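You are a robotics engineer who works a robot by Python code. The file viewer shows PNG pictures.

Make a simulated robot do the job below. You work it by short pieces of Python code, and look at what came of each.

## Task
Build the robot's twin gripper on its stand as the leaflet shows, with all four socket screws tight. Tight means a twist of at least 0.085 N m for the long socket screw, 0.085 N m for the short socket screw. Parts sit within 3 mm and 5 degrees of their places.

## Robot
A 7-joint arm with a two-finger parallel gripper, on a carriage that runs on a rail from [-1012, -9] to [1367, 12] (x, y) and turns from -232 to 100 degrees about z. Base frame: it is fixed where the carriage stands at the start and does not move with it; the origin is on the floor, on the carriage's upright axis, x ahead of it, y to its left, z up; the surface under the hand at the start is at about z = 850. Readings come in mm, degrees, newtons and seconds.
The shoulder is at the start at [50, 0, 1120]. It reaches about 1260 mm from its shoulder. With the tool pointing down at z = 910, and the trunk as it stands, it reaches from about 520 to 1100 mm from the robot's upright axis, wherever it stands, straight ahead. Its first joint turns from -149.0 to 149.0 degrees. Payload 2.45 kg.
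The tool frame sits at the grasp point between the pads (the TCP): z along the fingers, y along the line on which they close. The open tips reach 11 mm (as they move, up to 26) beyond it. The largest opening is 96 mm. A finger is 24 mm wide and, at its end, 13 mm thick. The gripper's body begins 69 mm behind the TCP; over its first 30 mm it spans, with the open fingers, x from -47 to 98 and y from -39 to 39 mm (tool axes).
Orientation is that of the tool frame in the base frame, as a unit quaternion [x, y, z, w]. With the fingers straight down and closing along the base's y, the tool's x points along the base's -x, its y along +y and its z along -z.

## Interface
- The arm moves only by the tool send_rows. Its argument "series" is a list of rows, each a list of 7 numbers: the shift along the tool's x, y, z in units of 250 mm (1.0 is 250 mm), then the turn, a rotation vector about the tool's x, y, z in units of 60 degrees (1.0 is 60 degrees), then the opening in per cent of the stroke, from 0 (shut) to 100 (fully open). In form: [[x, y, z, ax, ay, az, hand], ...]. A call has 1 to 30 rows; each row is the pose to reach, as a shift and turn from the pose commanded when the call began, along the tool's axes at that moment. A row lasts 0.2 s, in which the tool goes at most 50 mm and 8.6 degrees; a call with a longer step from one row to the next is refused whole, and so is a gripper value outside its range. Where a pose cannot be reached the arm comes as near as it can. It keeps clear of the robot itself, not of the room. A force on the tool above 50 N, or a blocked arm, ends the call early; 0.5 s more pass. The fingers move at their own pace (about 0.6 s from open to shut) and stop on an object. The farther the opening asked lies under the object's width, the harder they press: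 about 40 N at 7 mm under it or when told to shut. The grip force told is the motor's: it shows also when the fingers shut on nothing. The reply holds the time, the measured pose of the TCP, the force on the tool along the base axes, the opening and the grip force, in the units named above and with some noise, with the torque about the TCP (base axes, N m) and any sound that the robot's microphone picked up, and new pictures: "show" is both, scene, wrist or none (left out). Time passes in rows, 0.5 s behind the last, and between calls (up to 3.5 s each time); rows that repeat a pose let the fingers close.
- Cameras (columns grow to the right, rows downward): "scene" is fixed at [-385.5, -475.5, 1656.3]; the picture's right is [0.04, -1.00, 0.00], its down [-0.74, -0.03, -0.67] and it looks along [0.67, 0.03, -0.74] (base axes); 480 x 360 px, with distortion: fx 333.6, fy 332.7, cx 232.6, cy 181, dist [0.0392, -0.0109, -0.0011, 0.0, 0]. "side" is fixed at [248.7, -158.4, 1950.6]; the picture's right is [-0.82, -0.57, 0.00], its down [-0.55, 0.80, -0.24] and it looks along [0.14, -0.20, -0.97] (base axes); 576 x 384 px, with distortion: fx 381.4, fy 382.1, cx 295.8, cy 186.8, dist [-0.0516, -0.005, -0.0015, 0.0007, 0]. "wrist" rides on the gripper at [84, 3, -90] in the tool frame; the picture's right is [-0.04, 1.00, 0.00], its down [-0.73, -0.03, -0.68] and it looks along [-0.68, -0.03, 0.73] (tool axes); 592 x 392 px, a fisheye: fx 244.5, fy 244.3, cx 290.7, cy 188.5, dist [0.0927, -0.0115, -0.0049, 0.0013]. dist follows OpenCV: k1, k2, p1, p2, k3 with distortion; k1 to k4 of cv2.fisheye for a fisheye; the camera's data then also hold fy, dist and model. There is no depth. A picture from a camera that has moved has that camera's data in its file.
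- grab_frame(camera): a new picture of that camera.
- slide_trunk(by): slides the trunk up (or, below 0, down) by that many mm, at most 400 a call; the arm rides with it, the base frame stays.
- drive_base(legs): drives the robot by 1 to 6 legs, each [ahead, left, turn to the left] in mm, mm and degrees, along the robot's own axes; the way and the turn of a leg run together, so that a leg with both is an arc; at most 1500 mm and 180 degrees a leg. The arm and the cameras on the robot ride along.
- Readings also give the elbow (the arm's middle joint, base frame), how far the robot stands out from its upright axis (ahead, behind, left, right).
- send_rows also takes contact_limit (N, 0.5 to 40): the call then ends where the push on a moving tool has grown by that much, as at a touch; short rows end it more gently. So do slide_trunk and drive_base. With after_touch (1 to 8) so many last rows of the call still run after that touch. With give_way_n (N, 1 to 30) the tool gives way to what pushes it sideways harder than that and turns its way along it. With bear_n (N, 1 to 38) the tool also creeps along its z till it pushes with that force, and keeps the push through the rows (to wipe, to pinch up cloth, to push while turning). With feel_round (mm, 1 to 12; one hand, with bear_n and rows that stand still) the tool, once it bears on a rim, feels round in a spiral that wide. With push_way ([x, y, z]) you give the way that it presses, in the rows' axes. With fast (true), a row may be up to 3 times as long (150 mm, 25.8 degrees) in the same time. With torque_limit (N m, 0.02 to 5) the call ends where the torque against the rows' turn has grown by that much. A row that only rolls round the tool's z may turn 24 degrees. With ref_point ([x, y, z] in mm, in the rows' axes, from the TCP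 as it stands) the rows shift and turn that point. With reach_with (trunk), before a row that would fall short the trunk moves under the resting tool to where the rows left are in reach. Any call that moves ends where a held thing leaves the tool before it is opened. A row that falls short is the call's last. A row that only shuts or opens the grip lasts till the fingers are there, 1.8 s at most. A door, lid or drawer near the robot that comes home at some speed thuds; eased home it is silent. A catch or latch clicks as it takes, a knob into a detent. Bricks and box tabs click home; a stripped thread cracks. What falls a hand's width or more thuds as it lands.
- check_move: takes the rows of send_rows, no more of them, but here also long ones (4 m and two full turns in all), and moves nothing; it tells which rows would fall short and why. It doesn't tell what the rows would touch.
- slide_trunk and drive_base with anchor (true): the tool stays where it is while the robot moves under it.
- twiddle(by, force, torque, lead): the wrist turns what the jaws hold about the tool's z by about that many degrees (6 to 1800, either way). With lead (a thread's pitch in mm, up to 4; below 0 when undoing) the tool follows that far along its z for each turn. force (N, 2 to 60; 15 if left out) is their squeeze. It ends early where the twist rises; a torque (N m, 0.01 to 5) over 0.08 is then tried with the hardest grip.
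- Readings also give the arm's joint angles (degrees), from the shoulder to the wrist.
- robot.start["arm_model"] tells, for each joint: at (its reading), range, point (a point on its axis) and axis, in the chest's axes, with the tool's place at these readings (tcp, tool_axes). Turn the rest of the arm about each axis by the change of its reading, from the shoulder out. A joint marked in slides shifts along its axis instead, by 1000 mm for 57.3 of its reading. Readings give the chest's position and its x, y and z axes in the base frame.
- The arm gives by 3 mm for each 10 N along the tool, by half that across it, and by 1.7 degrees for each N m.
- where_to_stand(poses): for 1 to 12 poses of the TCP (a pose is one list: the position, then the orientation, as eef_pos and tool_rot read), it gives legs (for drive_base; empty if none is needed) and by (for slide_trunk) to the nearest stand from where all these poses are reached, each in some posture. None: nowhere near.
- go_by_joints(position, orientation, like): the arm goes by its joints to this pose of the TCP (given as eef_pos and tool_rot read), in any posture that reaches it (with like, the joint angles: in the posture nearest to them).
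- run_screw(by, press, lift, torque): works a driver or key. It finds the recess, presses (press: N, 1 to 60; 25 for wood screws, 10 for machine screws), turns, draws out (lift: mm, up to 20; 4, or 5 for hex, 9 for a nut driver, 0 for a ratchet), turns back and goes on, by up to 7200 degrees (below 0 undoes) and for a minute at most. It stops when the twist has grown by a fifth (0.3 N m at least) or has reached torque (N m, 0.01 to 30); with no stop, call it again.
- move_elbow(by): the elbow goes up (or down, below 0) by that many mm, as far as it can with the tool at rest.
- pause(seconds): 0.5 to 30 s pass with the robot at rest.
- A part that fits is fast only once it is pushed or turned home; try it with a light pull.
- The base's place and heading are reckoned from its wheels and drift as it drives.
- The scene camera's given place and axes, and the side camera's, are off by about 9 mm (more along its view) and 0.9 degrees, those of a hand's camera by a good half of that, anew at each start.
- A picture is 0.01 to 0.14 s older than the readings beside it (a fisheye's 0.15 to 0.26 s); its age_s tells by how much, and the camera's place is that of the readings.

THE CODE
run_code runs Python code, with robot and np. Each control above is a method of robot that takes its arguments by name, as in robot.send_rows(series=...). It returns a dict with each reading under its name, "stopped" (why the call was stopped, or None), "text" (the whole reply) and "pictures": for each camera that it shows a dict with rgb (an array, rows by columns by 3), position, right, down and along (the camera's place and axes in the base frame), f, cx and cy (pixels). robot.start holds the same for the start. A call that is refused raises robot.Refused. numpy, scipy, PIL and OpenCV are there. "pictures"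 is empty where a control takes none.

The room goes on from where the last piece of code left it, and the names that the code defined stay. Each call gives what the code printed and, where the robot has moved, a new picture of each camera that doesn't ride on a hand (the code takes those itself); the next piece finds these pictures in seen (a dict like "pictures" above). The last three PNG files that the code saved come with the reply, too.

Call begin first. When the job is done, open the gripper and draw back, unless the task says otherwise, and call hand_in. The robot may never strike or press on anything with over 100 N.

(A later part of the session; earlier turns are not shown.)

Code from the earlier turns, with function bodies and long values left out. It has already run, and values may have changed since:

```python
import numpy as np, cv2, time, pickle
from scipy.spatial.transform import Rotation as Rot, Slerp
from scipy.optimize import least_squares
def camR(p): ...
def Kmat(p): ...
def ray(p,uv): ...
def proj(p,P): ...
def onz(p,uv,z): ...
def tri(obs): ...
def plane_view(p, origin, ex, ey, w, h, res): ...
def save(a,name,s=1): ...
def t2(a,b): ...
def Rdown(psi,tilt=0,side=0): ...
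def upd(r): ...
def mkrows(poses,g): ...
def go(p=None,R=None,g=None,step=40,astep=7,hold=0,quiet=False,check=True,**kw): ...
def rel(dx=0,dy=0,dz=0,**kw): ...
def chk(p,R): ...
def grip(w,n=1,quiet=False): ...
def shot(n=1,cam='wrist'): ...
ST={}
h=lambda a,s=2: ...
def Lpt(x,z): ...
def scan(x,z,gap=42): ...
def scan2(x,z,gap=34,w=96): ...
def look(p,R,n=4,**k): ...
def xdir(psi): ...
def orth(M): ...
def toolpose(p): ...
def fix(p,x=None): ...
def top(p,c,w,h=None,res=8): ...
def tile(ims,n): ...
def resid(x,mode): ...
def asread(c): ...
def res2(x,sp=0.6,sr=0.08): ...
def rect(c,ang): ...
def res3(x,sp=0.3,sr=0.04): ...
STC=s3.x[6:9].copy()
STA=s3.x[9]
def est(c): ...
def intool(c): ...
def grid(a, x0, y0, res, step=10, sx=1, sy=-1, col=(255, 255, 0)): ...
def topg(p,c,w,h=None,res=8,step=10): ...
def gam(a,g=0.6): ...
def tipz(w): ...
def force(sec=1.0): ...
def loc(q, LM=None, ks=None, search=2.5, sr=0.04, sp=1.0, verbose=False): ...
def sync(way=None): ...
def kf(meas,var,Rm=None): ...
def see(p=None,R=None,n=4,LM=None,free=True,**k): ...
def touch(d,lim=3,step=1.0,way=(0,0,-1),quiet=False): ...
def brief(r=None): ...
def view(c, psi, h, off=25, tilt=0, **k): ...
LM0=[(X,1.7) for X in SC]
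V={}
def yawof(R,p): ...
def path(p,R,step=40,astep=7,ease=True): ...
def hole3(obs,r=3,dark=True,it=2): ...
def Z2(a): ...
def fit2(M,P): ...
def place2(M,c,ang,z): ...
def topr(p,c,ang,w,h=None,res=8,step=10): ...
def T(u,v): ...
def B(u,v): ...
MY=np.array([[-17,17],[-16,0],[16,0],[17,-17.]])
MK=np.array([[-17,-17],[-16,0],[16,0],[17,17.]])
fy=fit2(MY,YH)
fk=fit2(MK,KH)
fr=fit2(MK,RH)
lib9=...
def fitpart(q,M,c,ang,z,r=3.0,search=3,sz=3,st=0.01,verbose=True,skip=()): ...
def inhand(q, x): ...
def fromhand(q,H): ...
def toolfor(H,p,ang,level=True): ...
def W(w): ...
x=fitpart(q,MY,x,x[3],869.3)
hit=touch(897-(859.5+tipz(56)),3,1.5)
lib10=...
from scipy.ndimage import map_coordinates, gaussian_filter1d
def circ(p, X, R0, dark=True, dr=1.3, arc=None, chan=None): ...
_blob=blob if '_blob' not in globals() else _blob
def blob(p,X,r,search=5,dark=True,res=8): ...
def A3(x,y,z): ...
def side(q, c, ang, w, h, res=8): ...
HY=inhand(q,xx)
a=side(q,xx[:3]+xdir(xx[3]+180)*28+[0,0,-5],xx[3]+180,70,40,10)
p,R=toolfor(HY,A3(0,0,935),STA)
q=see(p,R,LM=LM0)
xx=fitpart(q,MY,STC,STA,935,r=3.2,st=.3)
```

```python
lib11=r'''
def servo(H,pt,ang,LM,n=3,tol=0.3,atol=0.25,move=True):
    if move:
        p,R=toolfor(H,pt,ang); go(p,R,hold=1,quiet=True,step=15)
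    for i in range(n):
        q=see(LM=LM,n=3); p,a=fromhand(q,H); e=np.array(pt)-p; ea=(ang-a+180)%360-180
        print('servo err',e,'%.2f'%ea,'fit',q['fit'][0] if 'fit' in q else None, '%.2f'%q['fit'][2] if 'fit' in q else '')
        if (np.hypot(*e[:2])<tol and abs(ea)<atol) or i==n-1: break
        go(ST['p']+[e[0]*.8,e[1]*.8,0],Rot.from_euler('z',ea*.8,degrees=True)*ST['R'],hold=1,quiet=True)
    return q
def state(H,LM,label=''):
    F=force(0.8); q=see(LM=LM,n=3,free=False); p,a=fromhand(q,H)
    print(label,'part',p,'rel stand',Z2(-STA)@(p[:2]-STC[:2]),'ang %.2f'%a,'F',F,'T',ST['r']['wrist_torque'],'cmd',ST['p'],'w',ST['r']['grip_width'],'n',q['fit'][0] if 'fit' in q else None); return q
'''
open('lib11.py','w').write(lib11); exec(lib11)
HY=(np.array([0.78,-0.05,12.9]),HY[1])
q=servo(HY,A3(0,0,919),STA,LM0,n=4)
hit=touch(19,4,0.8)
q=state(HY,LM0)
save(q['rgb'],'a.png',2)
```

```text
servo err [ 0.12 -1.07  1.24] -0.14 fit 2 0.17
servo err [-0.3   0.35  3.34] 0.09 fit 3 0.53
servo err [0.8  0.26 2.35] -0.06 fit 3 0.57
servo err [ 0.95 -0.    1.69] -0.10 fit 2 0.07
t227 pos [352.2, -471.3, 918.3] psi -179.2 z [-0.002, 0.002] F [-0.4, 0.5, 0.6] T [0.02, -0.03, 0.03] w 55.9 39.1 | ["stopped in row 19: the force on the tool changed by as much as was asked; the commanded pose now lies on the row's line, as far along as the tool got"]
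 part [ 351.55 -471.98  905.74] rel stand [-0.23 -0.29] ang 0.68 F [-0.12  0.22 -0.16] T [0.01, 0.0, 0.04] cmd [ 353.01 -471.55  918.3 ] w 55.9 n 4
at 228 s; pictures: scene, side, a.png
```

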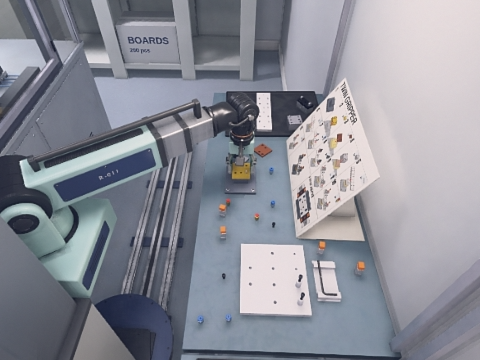

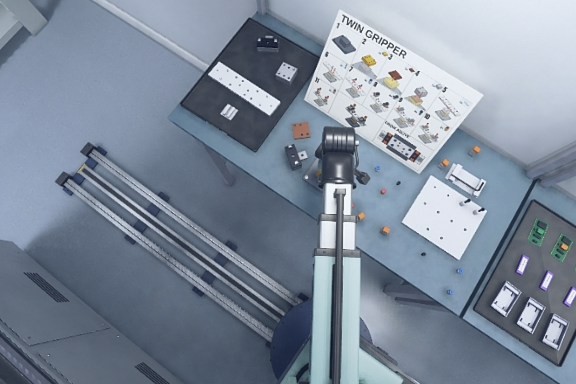

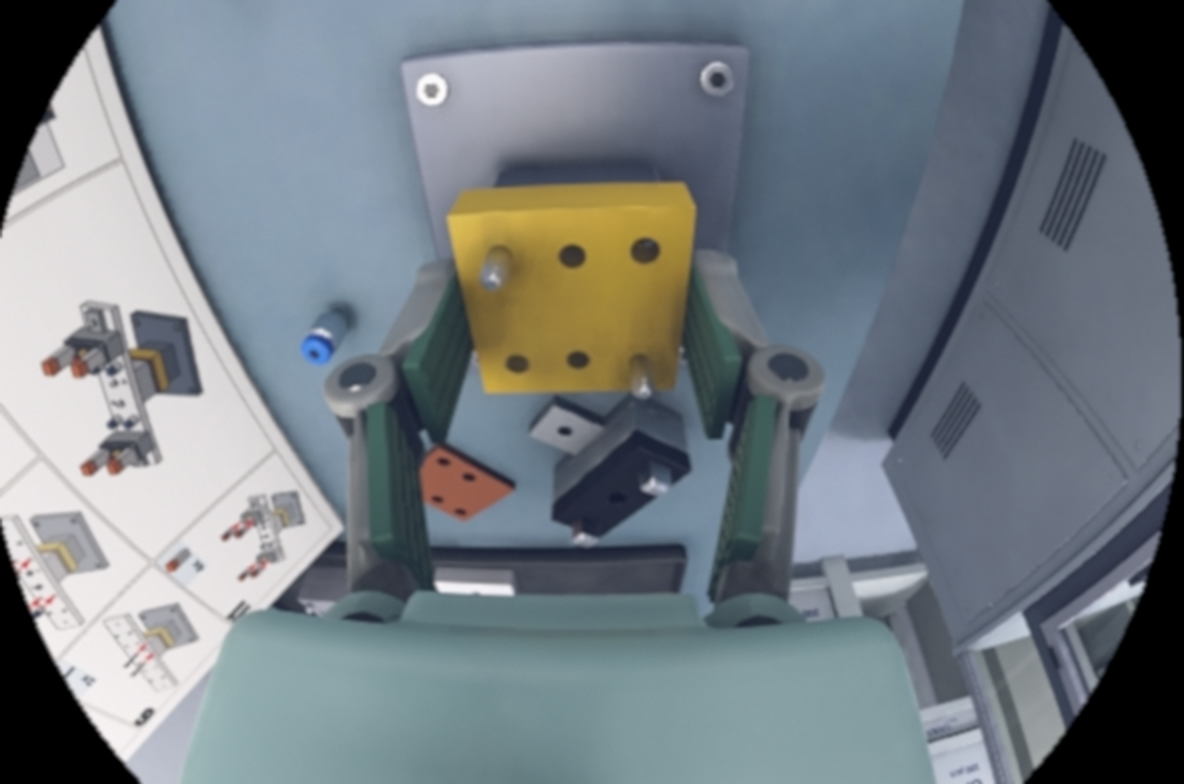

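```python
LMw=[LM0[0],LM0[3]]
for i in range(3):
    rel(dz=-1.2,quiet=True,hold=1); q=state(HY,LMw)
```

```text
part [ 351.23 -472.08  905.88] rel stand [-0.55 -0.38] ang 0.63 F [1.99 0.46 2.43] T [0.02, -0.19, -0.01] cmd [ 353.01 -471.55  917.1 ] w 55.9 n 2
 part [ 351.26 -472.08  905.67] rel stand [-0.52 -0.39] ang 0.61 F [3.   0.43 5.71] T [-0.16, -0.09, -0.06] cmd [ 353.01 -471.55  915.9 ] w 55.9 n 2
 part [ 351.28 -472.05  905.79] rel stand [-0.5  -0.35] ang 0.61 F [ 0.62 -0.02 10.76] T [-0.02, -0.04, -0.05] cmd [ 353.01 -471.55  914.7 ] w 55.9 n 2
at 234 s; pictures: scene, side
```

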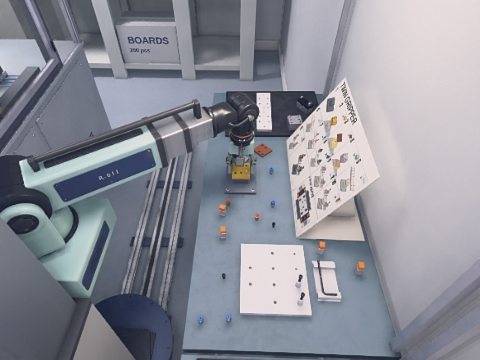

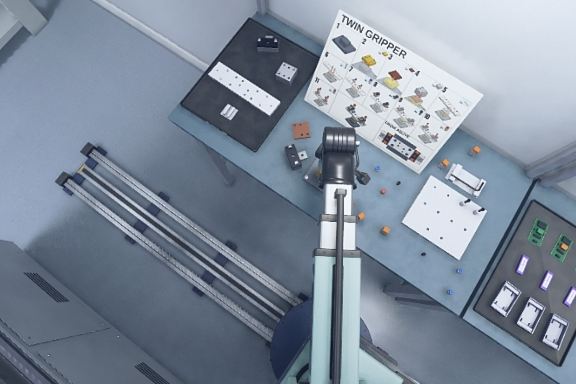

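```python
rel(dz=3,quiet=True); grip(70,3); rel(dz=30,quiet=True,step=15)
q1=see(A3(-15,0,945),Rdown(180),LM=LM0); print(q1['fit']); x1=fitpart(q1,MY,STC,STA,906,r=3.2,st=2)
q2=see(A3(0,15,945),Rdown(90),LM=LM0); print(q2['fit']); x2=fitpart(q2,MY,STC,STA,906,r=3.2,st=2)
save(np.hstack([q1['rgb'][:250,130:460],q2['rgb'][:250,130:460]]),'a.png',2.4)
```

```text
t235 pos [351.3, -471.5, 918.7] psi -179.3 z [-0.0, 0.002] F [0.0, -0.2, -0.3] T [0.0, -0.03, 0.0] w 70.2 0.0 | ['mean force: [0.37, 0.08, 0.14]']
(4, array([ 0.52, -0.07,  0.44, -0.  , -0.01,  0.01]), np.float64(0.2725969066048359))
part [ 351.18 -472.01  905.75    0.69    0.13    0.3 ] n 4 rms px 0.02
(4, array([-0.35, -0.24, -1.  , -0.  ,  0.02,  0.04]), np.float64(0.07147047920353714))
part [ 351.31 -471.85  905.63    0.43    0.43    0.19] n 4 rms px 0.04
at 242 s; pictures: scene, side, a.png
```

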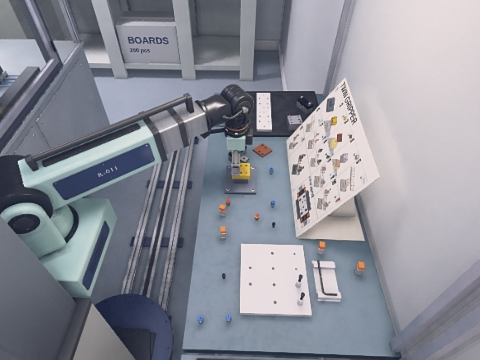

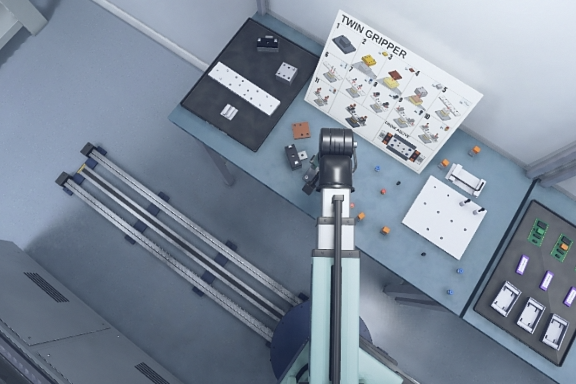

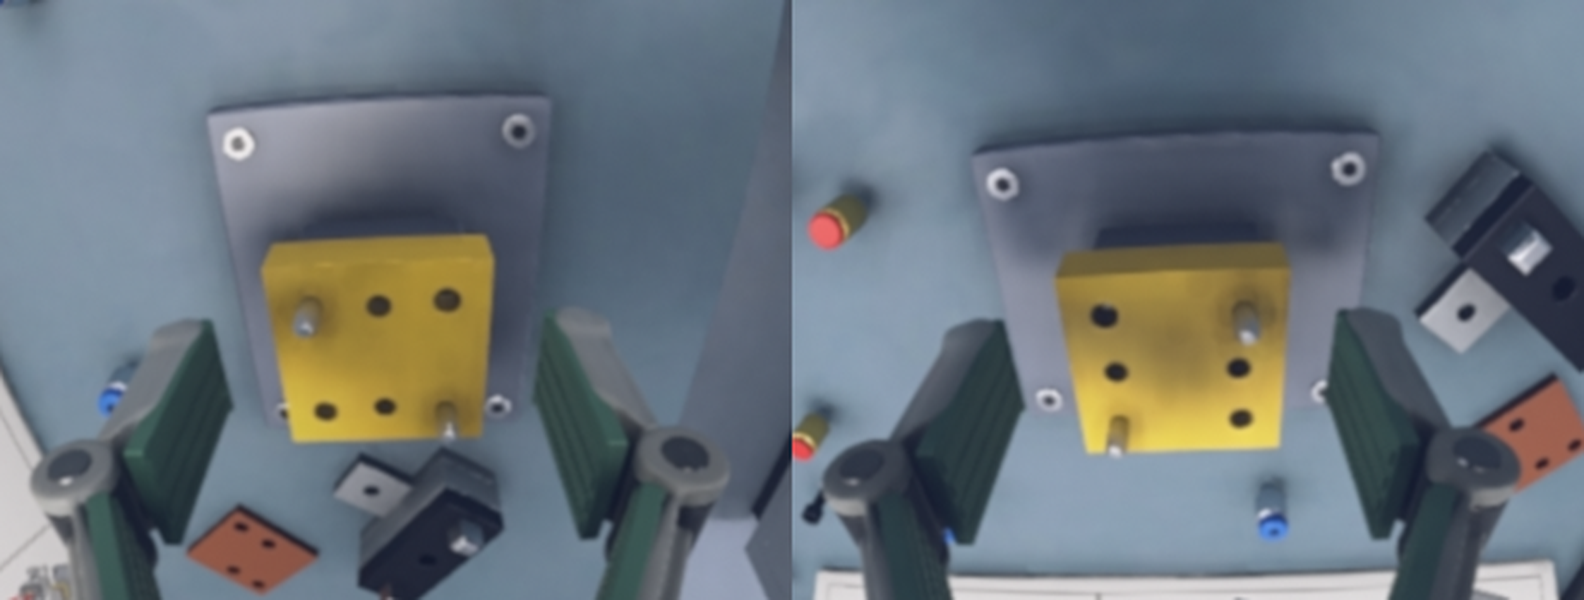

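```python
AC=np.array([351.25,-471.93]); AA=0.55
def A3(x,y,z): return np.array([*(AC+Z2(AA)@[x,y]),z])
go([420,-520,960],Rdown(120),quiet=True)
q=view([501.75,-546.75,857],133.8,60,off=0,g=W(62))
x=fitpart(q,MK,fr[0],fr[1],857,r=3.3)
q=see([x[0],x[1],888],Rdown(x[3]+180))
x=fitpart(q,MK,x,x[3],857,r=3.3); print(inhand(q,x)[0],ST['p'])
save(q['rgb'],'a.png',2)
```

```text
part [ 502.61 -546.2   855.6   -45.26    0.      0.  ] n 4 rms px 0.49
part [ 501.92 -547.    855.96  -45.22    0.      0.  ] n 4 rms px 0.57
[ 0.06 -0.38 32.25] [ 502.43 -546.53  888.12]
at 247 s; pictures: scene, side, a.png
```

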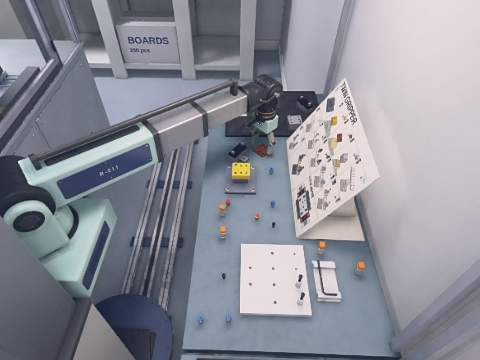

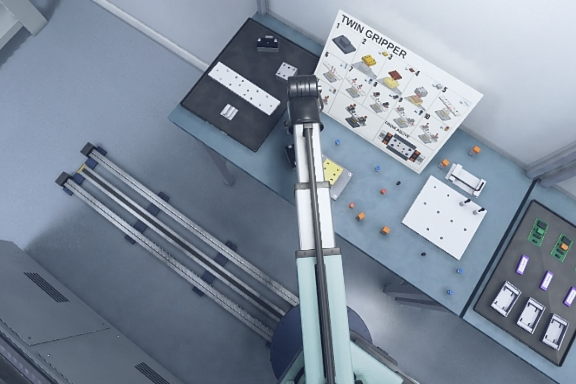

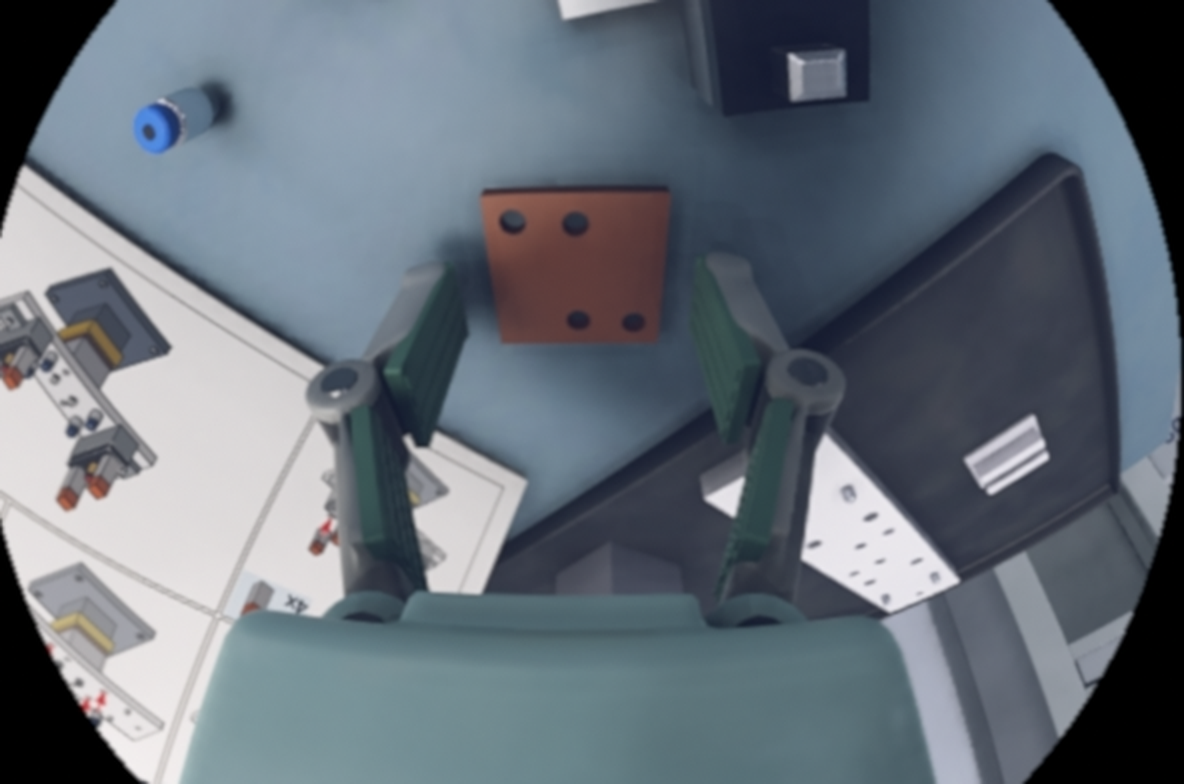

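```python
def chan(q,w,o=100):
    z=dict(q); g=q['rgb']@np.array(w,np.float32)+o; z['rgb']=np.repeat(g[...,None],3,2).astype(np.float32); return z
BR=[1,0,-1]
x=fitpart(chan(q,BR),MK,x,x[3],856.5,r=3.3)
go([x[0],x[1],879],Rdown(x[3]+180),quiet=True)
hit=touch(10,2.5,0.6)
print(force())
rel(dz=tipz(50)-tipz(62)+0.8,hold=1); 
grip(43,3); print(force())
rel(dz=5,step=2); rel(dz=45,step=10,quiet=True)
q=see(); xx=fitpart(chan(q,BR),MK,x,x[3],ST['p'][2]-18.5,r=3.3,st=2); HR=inhand(q,xx); print(HR[0],force())
xx=fitpart(q,MK,xx,xx[3],xx[2],r=3.3,st=2); print(inhand(q,xx)[0])
save(q['rgb'],'a.png',2)
```

```text
part [ 502.26 -546.91  855.25  -46.4    -0.     -0.  ] n 4 rms px 0.03
t251 pos [502.0, -546.7, 872.9] psi 133.7 z [-0.002, 0.001] F [-0.6, -0.1, 1.8] T [0.01, -0.01, -0.06] w 62.6 0.0 | ["stopped in row 14: the force on the tool changed by as much as was asked; the commanded pose now lies on the row's line, as far along as the tool got"]
[ 0.03 -0.5   0.1 ]
t252 pos [502.2, -544.4, 874.9] psi 133.7 z [-0.003, -0.001] F [-0.2, 0.3, -1.2] T [-0.01, 0.01, -0.01] w 62.6 0.1 | []
t253 pos [502.1, -544.3, 875.0] psi 133.7 z [-0.003, -0.001] F [-0.2, 0.1, 0.3] T [0.03, -0.01, 0.0] w 49.8 35.2 | ['mean force: [0.27, -0.13, 0.23]']
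[0.21 0.08 0.17]
t256 pos [501.6, -546.1, 878.4] psi 133.7 z [-0.003, -0.001] F [0.0, 0.2, 1.1] T [0.02, 0.01, -0.01] w 49.8 35.5 | []
part [ 501.92 -546.37  904.88  -46.34    0.15   -0.12] n 4 rms px 0.03
[ 0.06 -0.1  20.05] [ 0.14 -0.05  0.13]
part [ 501.44 -546.64  907.65  -45.91    0.41    0.68] n 4 rms px 0.27
[ 0.2  -0.64 17.28]
at 259 s; pictures: scene, side, a.png
```

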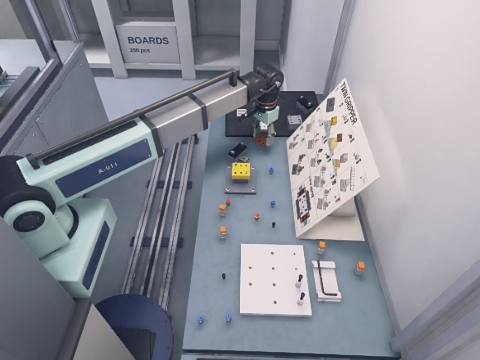

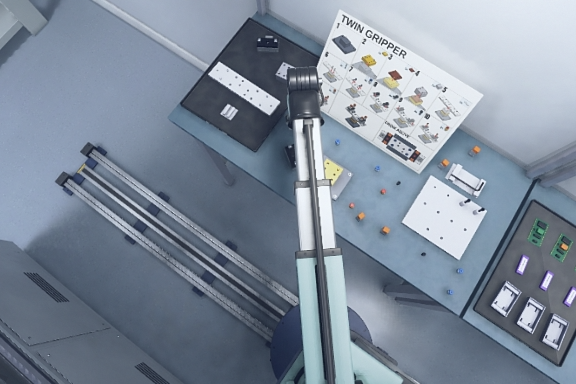

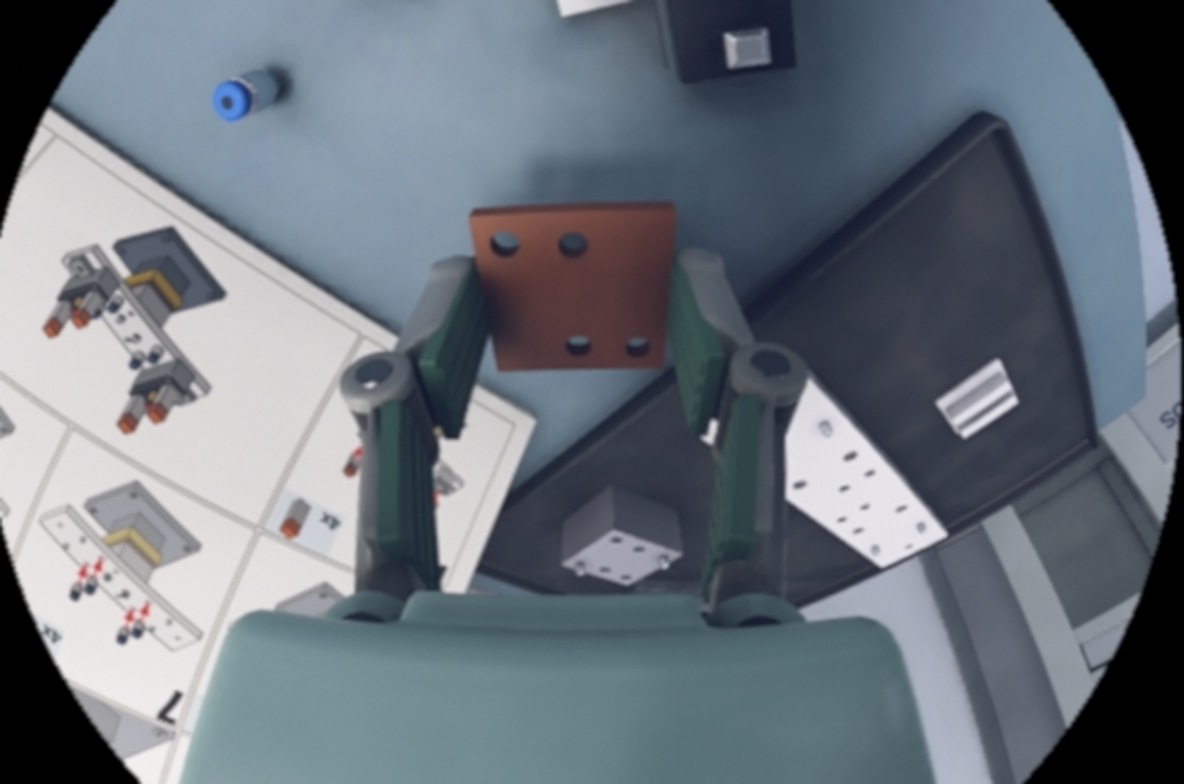

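```python
rel(dz=40,quiet=True)
p,R=toolfor(HR,A3(0,0,940),AA); go([p[0],p[1],965],R,quiet=True,step=30)
q=servo(HR,A3(0,0,928),AA,LMw,n=4)
hit=touch(22,4,0.8)
q=state(HR,LMw)
save(q['rgb'],'a.png',2)
```

```text
servo err [-0.81 -1.51  2.14] 0.32 fit 2 0.07
servo err [ 0.21 -0.46  1.07] -0.13 fit 2 0.09
servo err [0.17 0.69 1.17] -0.18 fit 2 0.10
servo err [0.2  0.66 1.06] -0.19 fit 2 0.09
t272 pos [350.9, -472.9, 930.5] psi -179.2 z [0.0, -0.002] F [0.4, -0.2, 0.3] T [0.02, -0.01, 0.01] w 49.8 35.1 | ["stopped in row 23: the force on the tool changed by as much as was asked; the commanded pose now lies on the row's line, as far along as the tool got"]
 part [ 351.71 -472.86  911.44] rel stand [-0.08 -1.16] ang 0.68 F [0.14 0.25 0.14] T [-0.02, 0.04, 0.0] cmd [ 351.44 -471.64  930.5 ] w 49.8 n 2
at 273 s; pictures: scene, side, a.png
```

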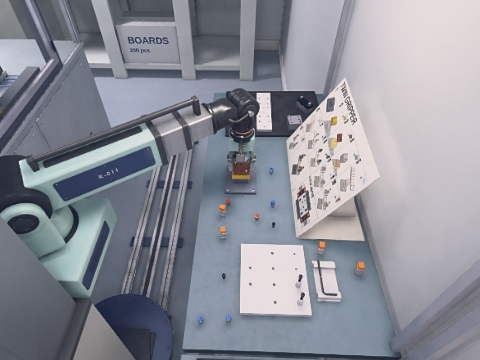

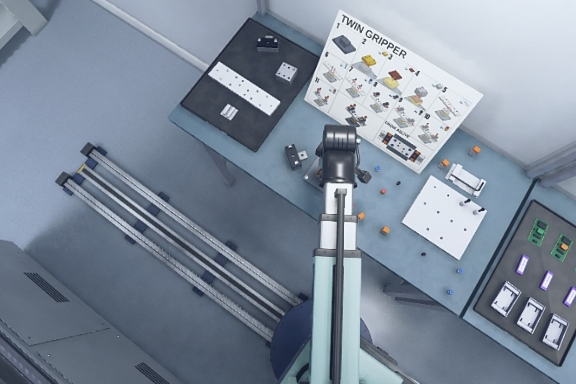

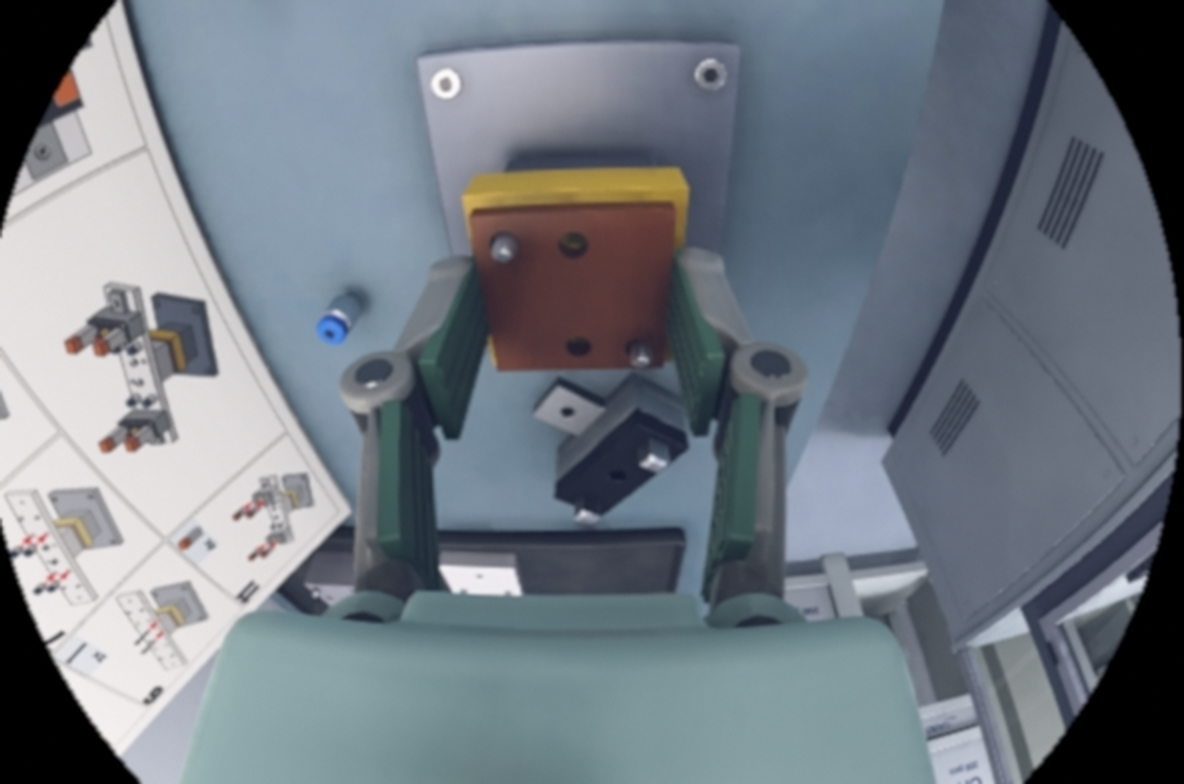

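```python
for i in range(2):
    rel(dz=-1.0,quiet=True,hold=1); q=state(HR,LMw)
rel(dz=1.8,quiet=True); grip(66,3); rel(dz=25,quiet=True,step=15)
q1=see(A3(-15,0,950),Rdown(180),LM=LMw); x1=fitpart(chan(q1,[1,-1.3,0]),MK,AC,AA,911,r=3.3,st=2,skip=(0,3))
save(q1['rgb'][:250,130:460],'b.png',2.4)
go([420,-520,985],Rdown(150),quiet=True)
q=view([645.2,-670.3,884.7],96.8,70,off=0,g=W(66))
x=fitpart(q,MK,fk[0],fk[1],884.7,r=3.3)
q=see([x[0],x[1],918],Rdown(x[3]+180))
x=fitpart(q,MK,x,x[3],884.7,r=3.3); print(inhand(q,x)[0],ST['p'])
save(q['rgb'],'a.png',2)
```

```text
part [ 350.78 -472.9   911.42] rel stand [-1.  -1.2] ang 0.73 F [0.16 0.13 0.06] T [0.0, 0.01, -0.02] cmd [ 351.44 -471.64  929.5 ] w 49.8 n 2
 part [ 351.38 -472.67  911.36] rel stand [-0.4  -0.97] ang 0.73 F [-0.86 -0.48  2.64] T [0.04, 0.07, 0.02] cmd [ 351.44 -471.64  928.5 ] w 49.8 n 2
t278 pos [350.4, -472.9, 931.9] psi -179.2 z [0.0, -0.002] F [0.2, -0.7, 0.4] T [0.0, 0.01, 0.02] w 66.2 0.2 | ['mean force: [-0.21, -0.08, 0.04]']
part [ 351.13 -472.93  911.83    0.75    0.01   -0.54] n 2 rms px 0.00
part [ 644.85 -671.12  882.41  -83.07    0.     -0.  ] n 4 rms px 0.04
part [ 644.87 -670.76  883.77  -83.08   -0.     -0.  ] n 4 rms px 0.05
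[-0.01 -0.34 34.52] [ 645.01 -670.89  918.2 ]
at 286 s; pictures: scene, side, b.png, a.png
```

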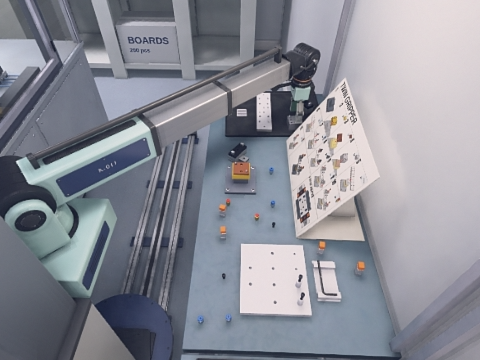

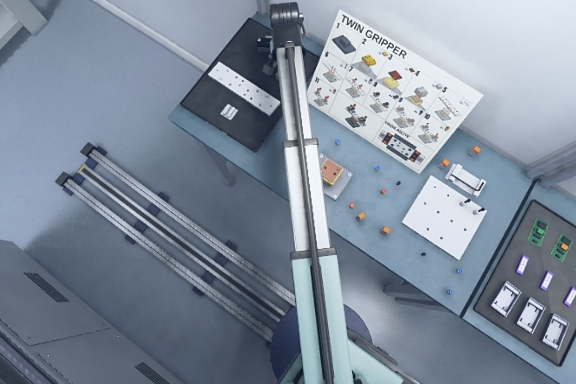

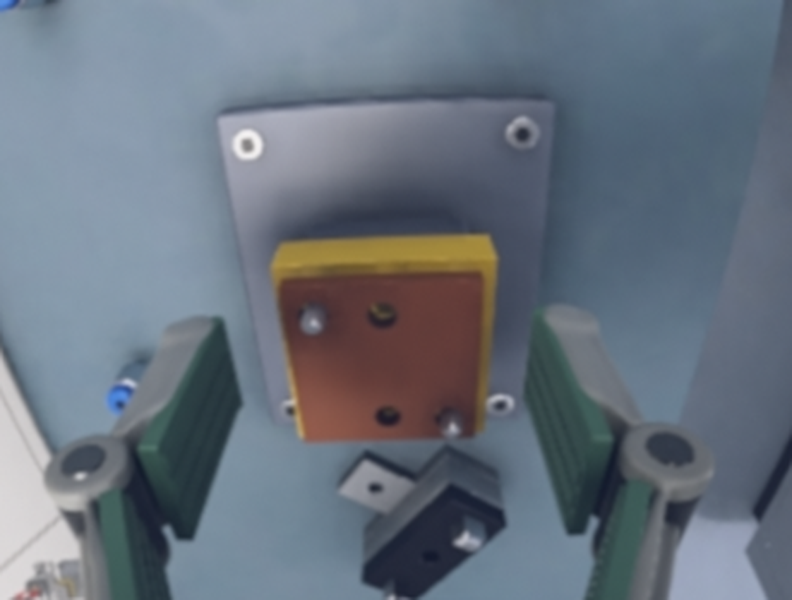

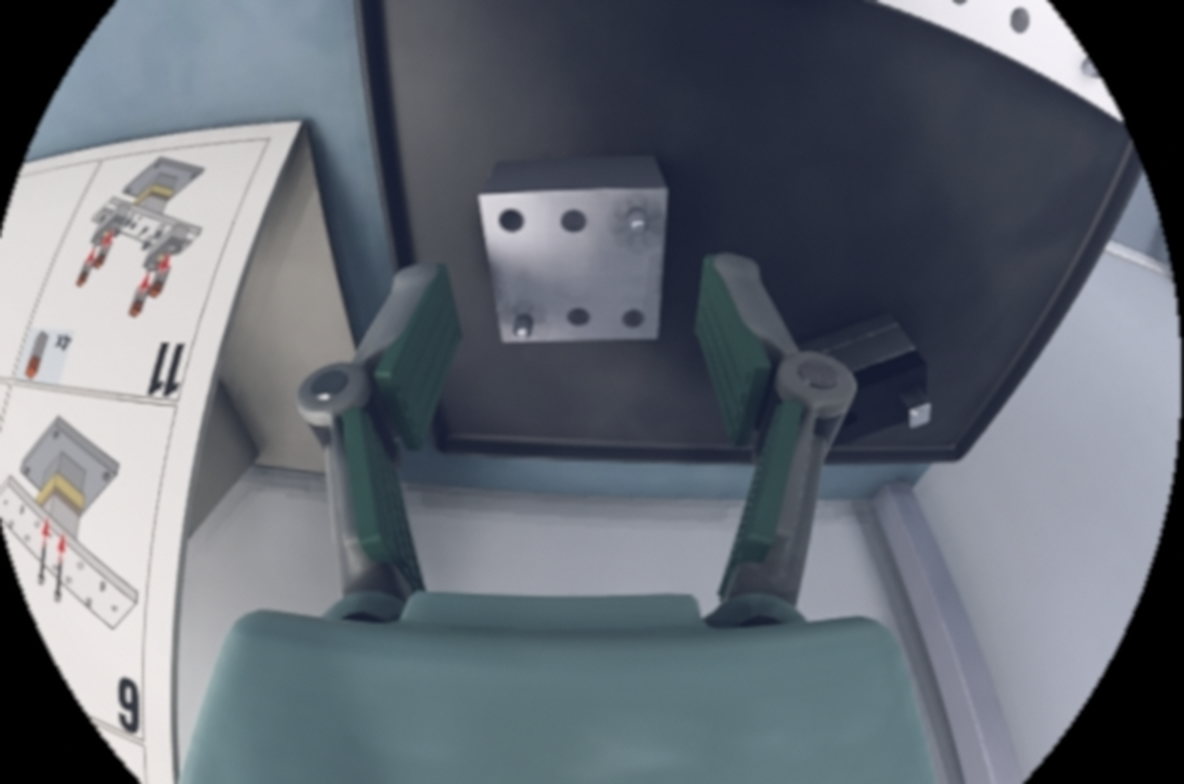

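```python
lib12=r'''
def edge(q,A,B,nrm,rng=1.6,w=None,sign=0,n=15):
    A=np.array(A,float);B=np.array(B,float);nrm=np.array(nrm,float)
    img=q['rgb'].mean(2) if w is None else q['rgb']@np.array(w,np.float32)
    s=np.arange(-rng,rng+.01,0.05); t=np.linspace(0,1,n)
    P=A+t[:,None,None]*(B-A)+s[None,:,None]*nrm; uv=proj(q,P.reshape(-1,3))
    v=map_coordinates(img,[uv[:,1],uv[:,0]],order=3,mode='nearest').reshape(n,-1)
    g=gaussian_filter1d(v,4,axis=1,order=1,mode='nearest'); g=np.abs(g) if sign==0 else g*sign
    o=s[g.argmax(1)]; return np.median(o),np.std(o),o
def edges(q,c,ang,hx,hy,z,w=None,rng=1.6,fr=(0.7,0.7),sign=0):
    f=lambda x,y:np.array([*(np.array(c[:2])+Z2(ang)@[x,y]),z]); o={}
    for nm,(a,b,n) in {'+x':((hx,-hy*fr[1]),(hx,hy*fr[1]),(1,0)),'-x':((-hx,-hy*fr[1]),(-hx,hy*fr[1]),(-1,0)),'+y':((-hx*fr[0],hy),(hx*fr[0],hy),(0,1)),'-y':((-hx*fr[0],-hy),(hx*fr[0],-hy),(0,-1))}.items():
        e=edge(q,f(*a),f(*b),[*(Z2(ang)@n),0],rng,w,sign); o[nm]=(round(float(e[0]),2),round(float(e[1]),2))
    return o
'''
open('lib12.py','w').write(lib12); exec(lib12)
rel(dz=60,quiet=True); go([480,-540,985],Rdown(120),g=W(66),quiet=True)
LMn=[LM0[0],LM0[1]]
qa=see(A3(0,15,955),Rdown(90.55),LM=LMn)
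qb=see(A3(-15,0,955),Rdown(180.55),LM=LMw)
for q in (qa,qb):
    print('yellow',edges(q,AC,AA,28,28,905.7,w=[.5,.5,-1],sign=-1)); print('brown',edges(q,AC,AA,25,25,910.8,w=[1,-1.3,0],sign=-1,rng=2))
save(np.hstack([topr(q,A3(0,0,z),AA,70,res=10,step=5) for q,z in ((qa,910.8),(qb,910.8))]),'a.png')
```

```text
yellow {'+x': (-0.1, 0.09), '-x': (0.0, 0.06), '+y': (0.3, 0.34), '-y': (1.25, 0.08)}
brown {'+x': (0.8, 0.59), '-x': (0.2, 0.59), '+y': (1.25, 0.79), '-y': (1.25, 0.12)}
yellow {'+x': (1.25, 0.65), '-x': (1.6, 0.05), '+y': (-0.4, 0.09), '-y': (0.55, 0.12)}
brown {'+x': (0.75, 0.27), '-x': (1.6, 0.04), '+y': (-0.95, 1.13), '-y': (1.35, 0.22)}
at 296 s; pictures: scene, side, a.png
```

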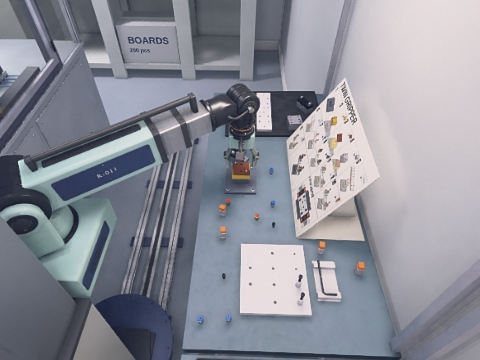

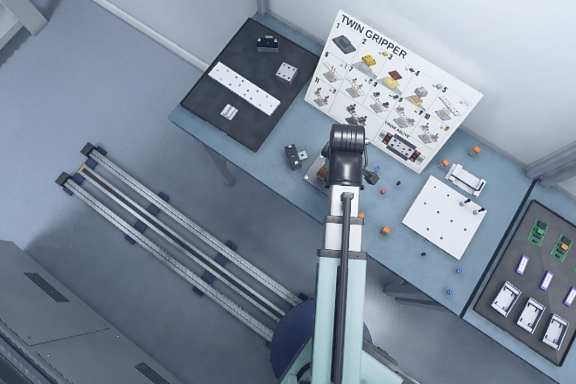

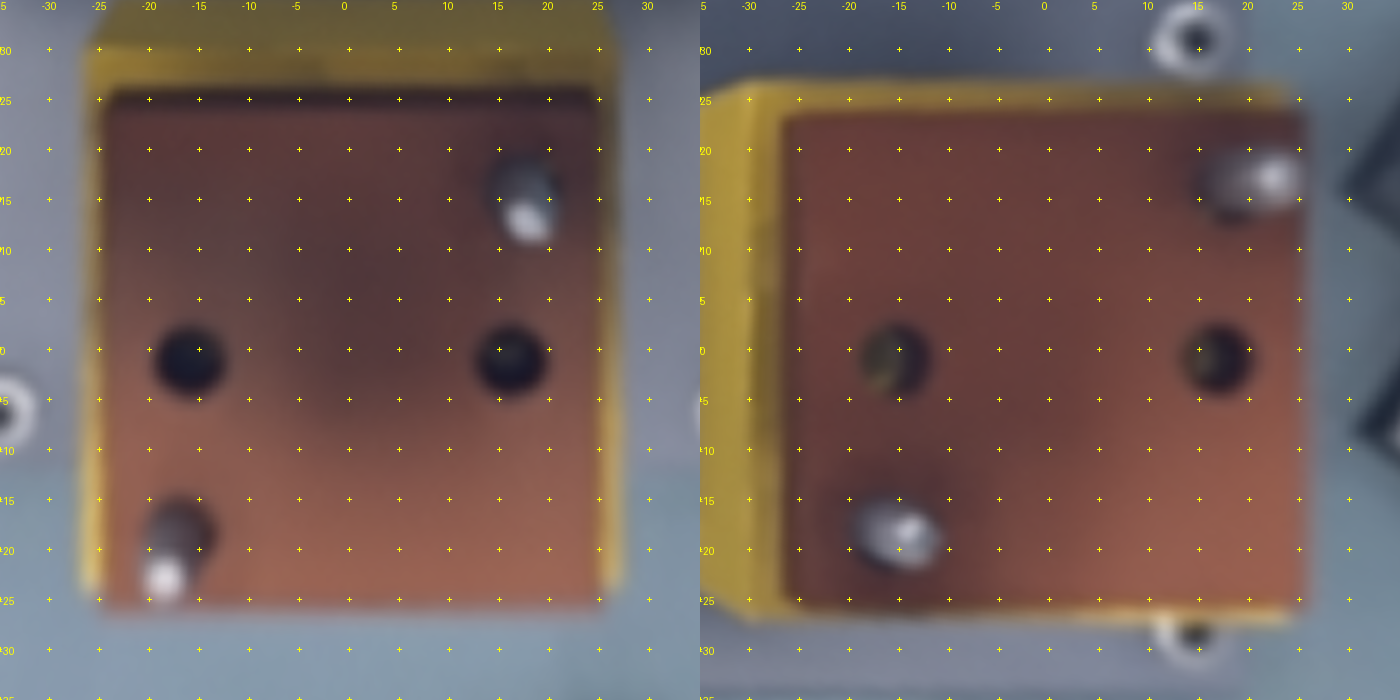

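```python
lib13=r'''
def dither(errf,LM,tol=0.2,n=10,amp=0.45,axes=(0,1),verbose=True):
    # errf(q) -> wanted minus actual (3-vector); tries nearby commands till the arm's 1 mm steps land close
    rng=np.random.default_rng(int(ST['r']['time']*10)); acc=[]; best=None; ax=list(axes); z0=ST['p'][2]
    for i in range(n):
        q=see(LM=LM,n=2,free=False); e=np.array(errf(q),float); m=np.linalg.norm(e[ax])
        if verbose: print('dither',e)
        if best is None or m<best[0]: best=(m,ST['p'].copy())
        if m<tol: return q
        acc.append(ST['p']+e); t=np.mean(acc,0)+e*0.35+rng.uniform(-amp,amp,3)*(i>0)
        p=ST['p'].copy(); p[ax]=t[ax]
        if 2 not in ax: p[2]=z0+rng.uniform(-.5,.5)
        go(p,hold=1,quiet=True)
    go(best[1],hold=1,quiet=True); q=see(LM=LM,n=2,free=False)
    if verbose: print('dither end',np.array(errf(q)))
    return q
'''
open('lib13.py','w').write(lib13); exec(lib13)
AC=A3(-0.05,-0.47,0)[:2]
grip(62,2,quiet=True)
go(A3(0,0,931.3),Rdown(180+AA),quiet=True,step=8)
q=dither(lambda q:A3(0,0,931.3)-(q['tp']+q['Rt']@[0,0,20]+[0,0,20]),LMw,tol=0.18,axes=(1,))
grip(48,3); q=see(LM=LMw,free=False); grip(62,3,quiet=True)
qb=see(A3(-15,0,955),Rdown(180.55),LM=LMw)
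print('yellow',edges(qb,AC,AA,28,28,905.7,w=[.5,.5,-1],sign=-1)); x1=fitpart(chan(qb,[1,-1.3,0]),MK,AC,AA,911,r=3.3,sz=.3,skip=(0,3)); print(x1[:2]-AC)
save(topr(qb,A3(0,0,910.8),AA,70,res=10,step=5),'a.png')
```

```text
dither [ 0.82 -0.97  0.07]
dither [ 0.8   1.12 -0.02]
dither [-0.2   0.1  -1.01]
t302 pos [351.2, -471.8, 932.6] psi -179.3 z [0.004, 0.0] F [-0.2, -1.0, 1.5] T [-0.02, -0.02, -0.01] w 50.0 6.7 | ['mean force: [0.15, 0.16, 1.0]']
yellow {'+x': (1.25, 0.14), '-x': (1.6, 0.06), '+y': (0.2, 0.07), '-y': (-0.05, 0.11)}
part [ 351.71 -472.44  911.07    0.27    0.     -0.  ] n 2 rms px 0.04
[ 0.51 -0.04]
at 304 s; pictures: scene, side, a.png
```

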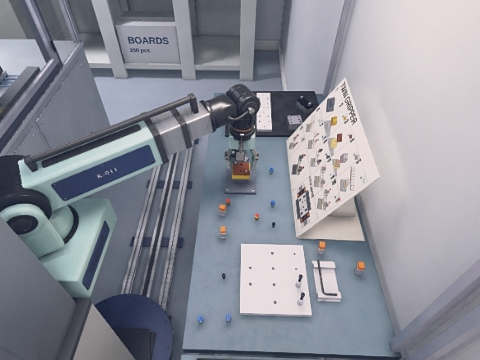

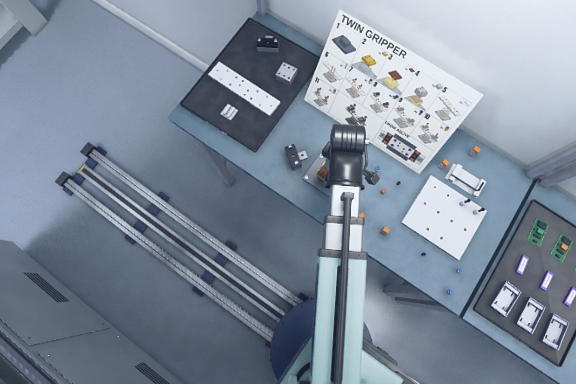

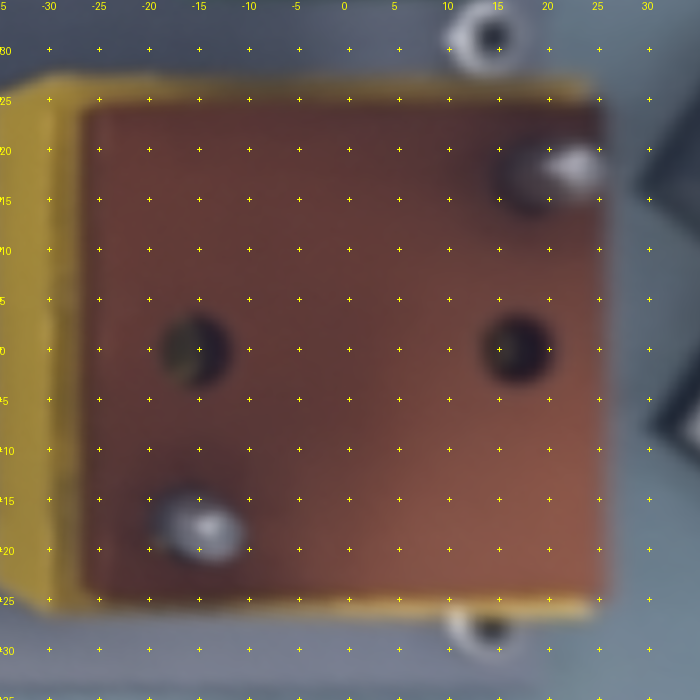

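```python
go([420,-520,985],Rdown(150),quiet=True,g=W(66))
q=view([644.9,-670.8,884],96.9,60,off=0)
x=fitpart(q,MK,[644.9,-670.8],-83.1,884,r=3.3)
q=see([x[0],x[1],915],Rdown(x[3]+180))
x=fitpart(q,MK,x,x[3],884,r=3.3); print(inhand(q,x)[0])
go([x[0],x[1],908],Rdown(x[3]+180),quiet=True)
hit=touch(18,3,2)
if not hit:
    grip(43,3); rel(dz=6,step=2,quiet=True); rel(dz=50,step=10,quiet=True)
    q=see(); xx=fitpart(q,MK,x,x[3],884+56,r=3.3,st=2); HK=inhand(q,xx); print(HK[0],force())
    xx=fitpart(q,MK,xx,xx[3],xx[2],r=3.3,st=.2); HK=inhand(q,xx); print(HK[0])
    save(q['rgb'],'a.png',2); save(side(q,xx[:3]+xdir(xx[3]+180)*25+[0,0,-15],xx[3]+180,70,50,10),'b.png')
```

```text
part [ 646.08 -670.09  883.54  -83.05   -0.      0.  ] n 4 rms px 0.02
part [ 645.09 -672.03  883.36  -83.15   -0.     -0.  ] n 4 rms px 0.03
[-3.06 -0.46 32.65]
t313 pos [645.3, -672.9, 890.4] psi 97.1 z [-0.003, 0.003] F [-0.1, -0.3, -0.1] T [-0.02, 0.0, 0.02] w 65.8 0.0 | []
t314 pos [645.4, -672.7, 890.9] psi 97.0 z [-0.003, 0.003] F [-2.2, -1.3, 2.6] T [-0.05, -0.05, 0.0] w 49.9 39.3 | ['mean force: [-0.64, 0.23, 1.34]']
part [ 645.03 -671.07  939.2   -82.93   -0.25   -0.31] n 4 rms px 0.03
[ 1.73 -0.14  6.99] [-0.02  0.1  -1.96]
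part [ 645.04 -670.95  939.39  -83.03   -0.06   -0.06] n 4 rms px 0.06
[ 1.85 -0.12  6.8 ]
at 319 s; pictures: scene, side, a.png, b.png
```

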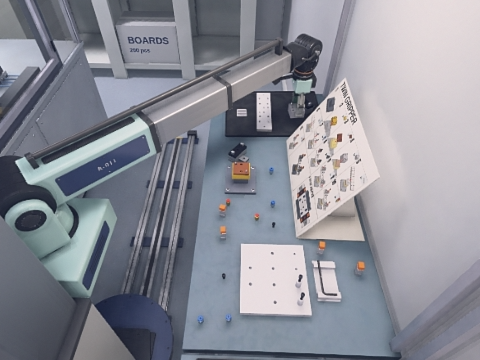

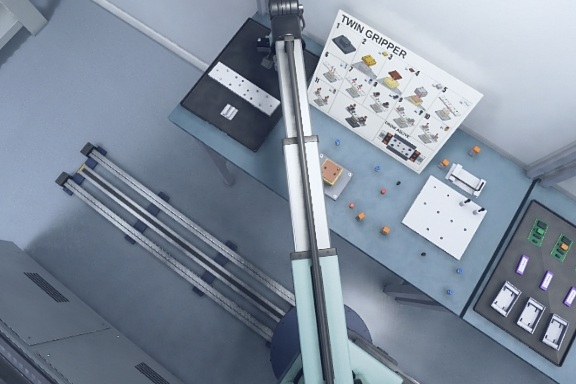

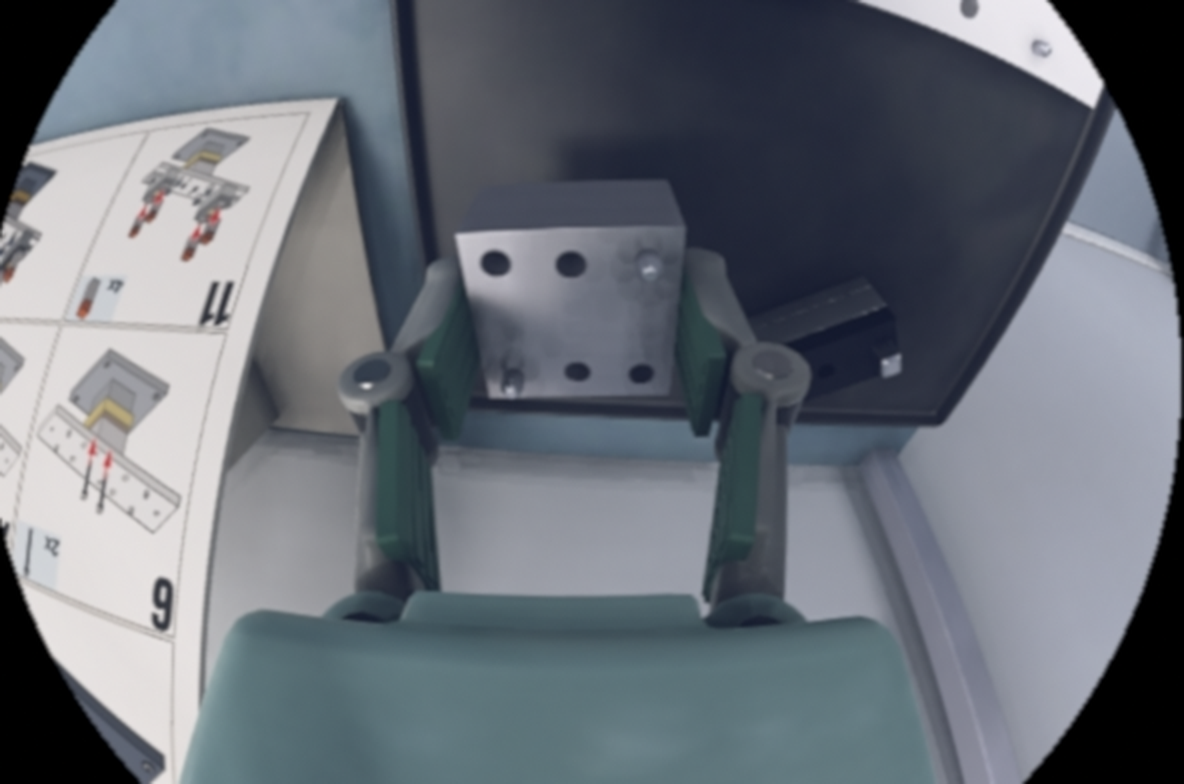

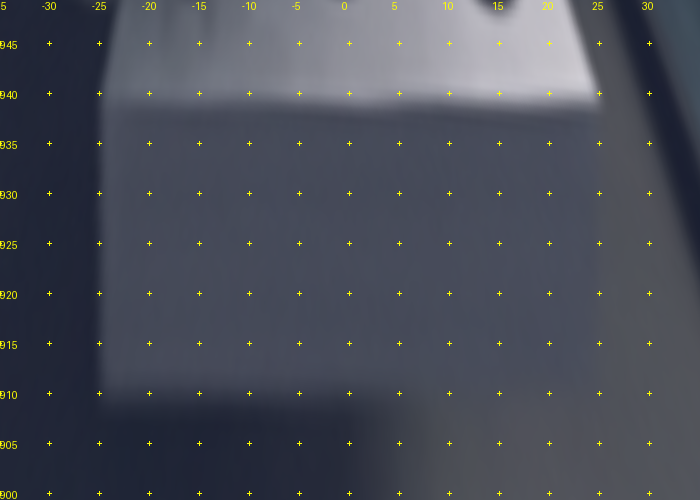

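```python
rel(dz=50,quiet=True)
p,R=toolfor(HK,A3(0,0,975),AA); go([520,-540,996],Rdown(140),quiet=True,step=30); go(p,R,quiet=True,step=30)
q=servo(HK,A3(0,0,954),AA,LMw,n=2)
q=dither(lambda q:A3(0,0,954)-fromhand(q,HK)[0],LMw,tol=0.45,n=6)
hit=touch(18,4,0.8)
q=state(HK,LMw); print(fromhand(q,HK)[0]-A3(0,0,940.7))
save(q['rgb'],'a.png',2)
```

```text
servo err [-0.17 -0.42  1.28] 0.36 fit 2 0.02
servo err [-0.3  -0.46  2.15] -0.20 fit 2 0.07
dither [-0.3  -0.42  1.85]
dither [-0.28 -0.49  1.97]
dither [-0.42  0.49  1.89]
dither [-0.42  0.48  1.87]
dither [ 0.67 -0.33  2.27]
dither [-0.68  0.59  2.26]
dither end [-0.81 -0.38  1.63]
t339 pos [352.9, -473.0, 948.5] psi -179.1 z [-0.002, -0.004] F [-0.5, 0.0, 0.2] T [-0.07, -0.02, 0.02] w 49.9 39.3 | ["stopped in row 17: the force on the tool changed by as much as was asked; the commanded pose now lies on the row's line, as far along as the tool got"]
 part [ 351.26 -471.65  941.7 ] rel stand [-0.52  0.04] ang 0.83 F [ 0.1  -0.24  0.02] T [-0.03, 0.05, -0.01] cmd [ 353.06 -472.27  948.5 ] w 49.9 n 2
[0.05 0.75 1.  ]
at 340 s; pictures: scene, side, a.png
```

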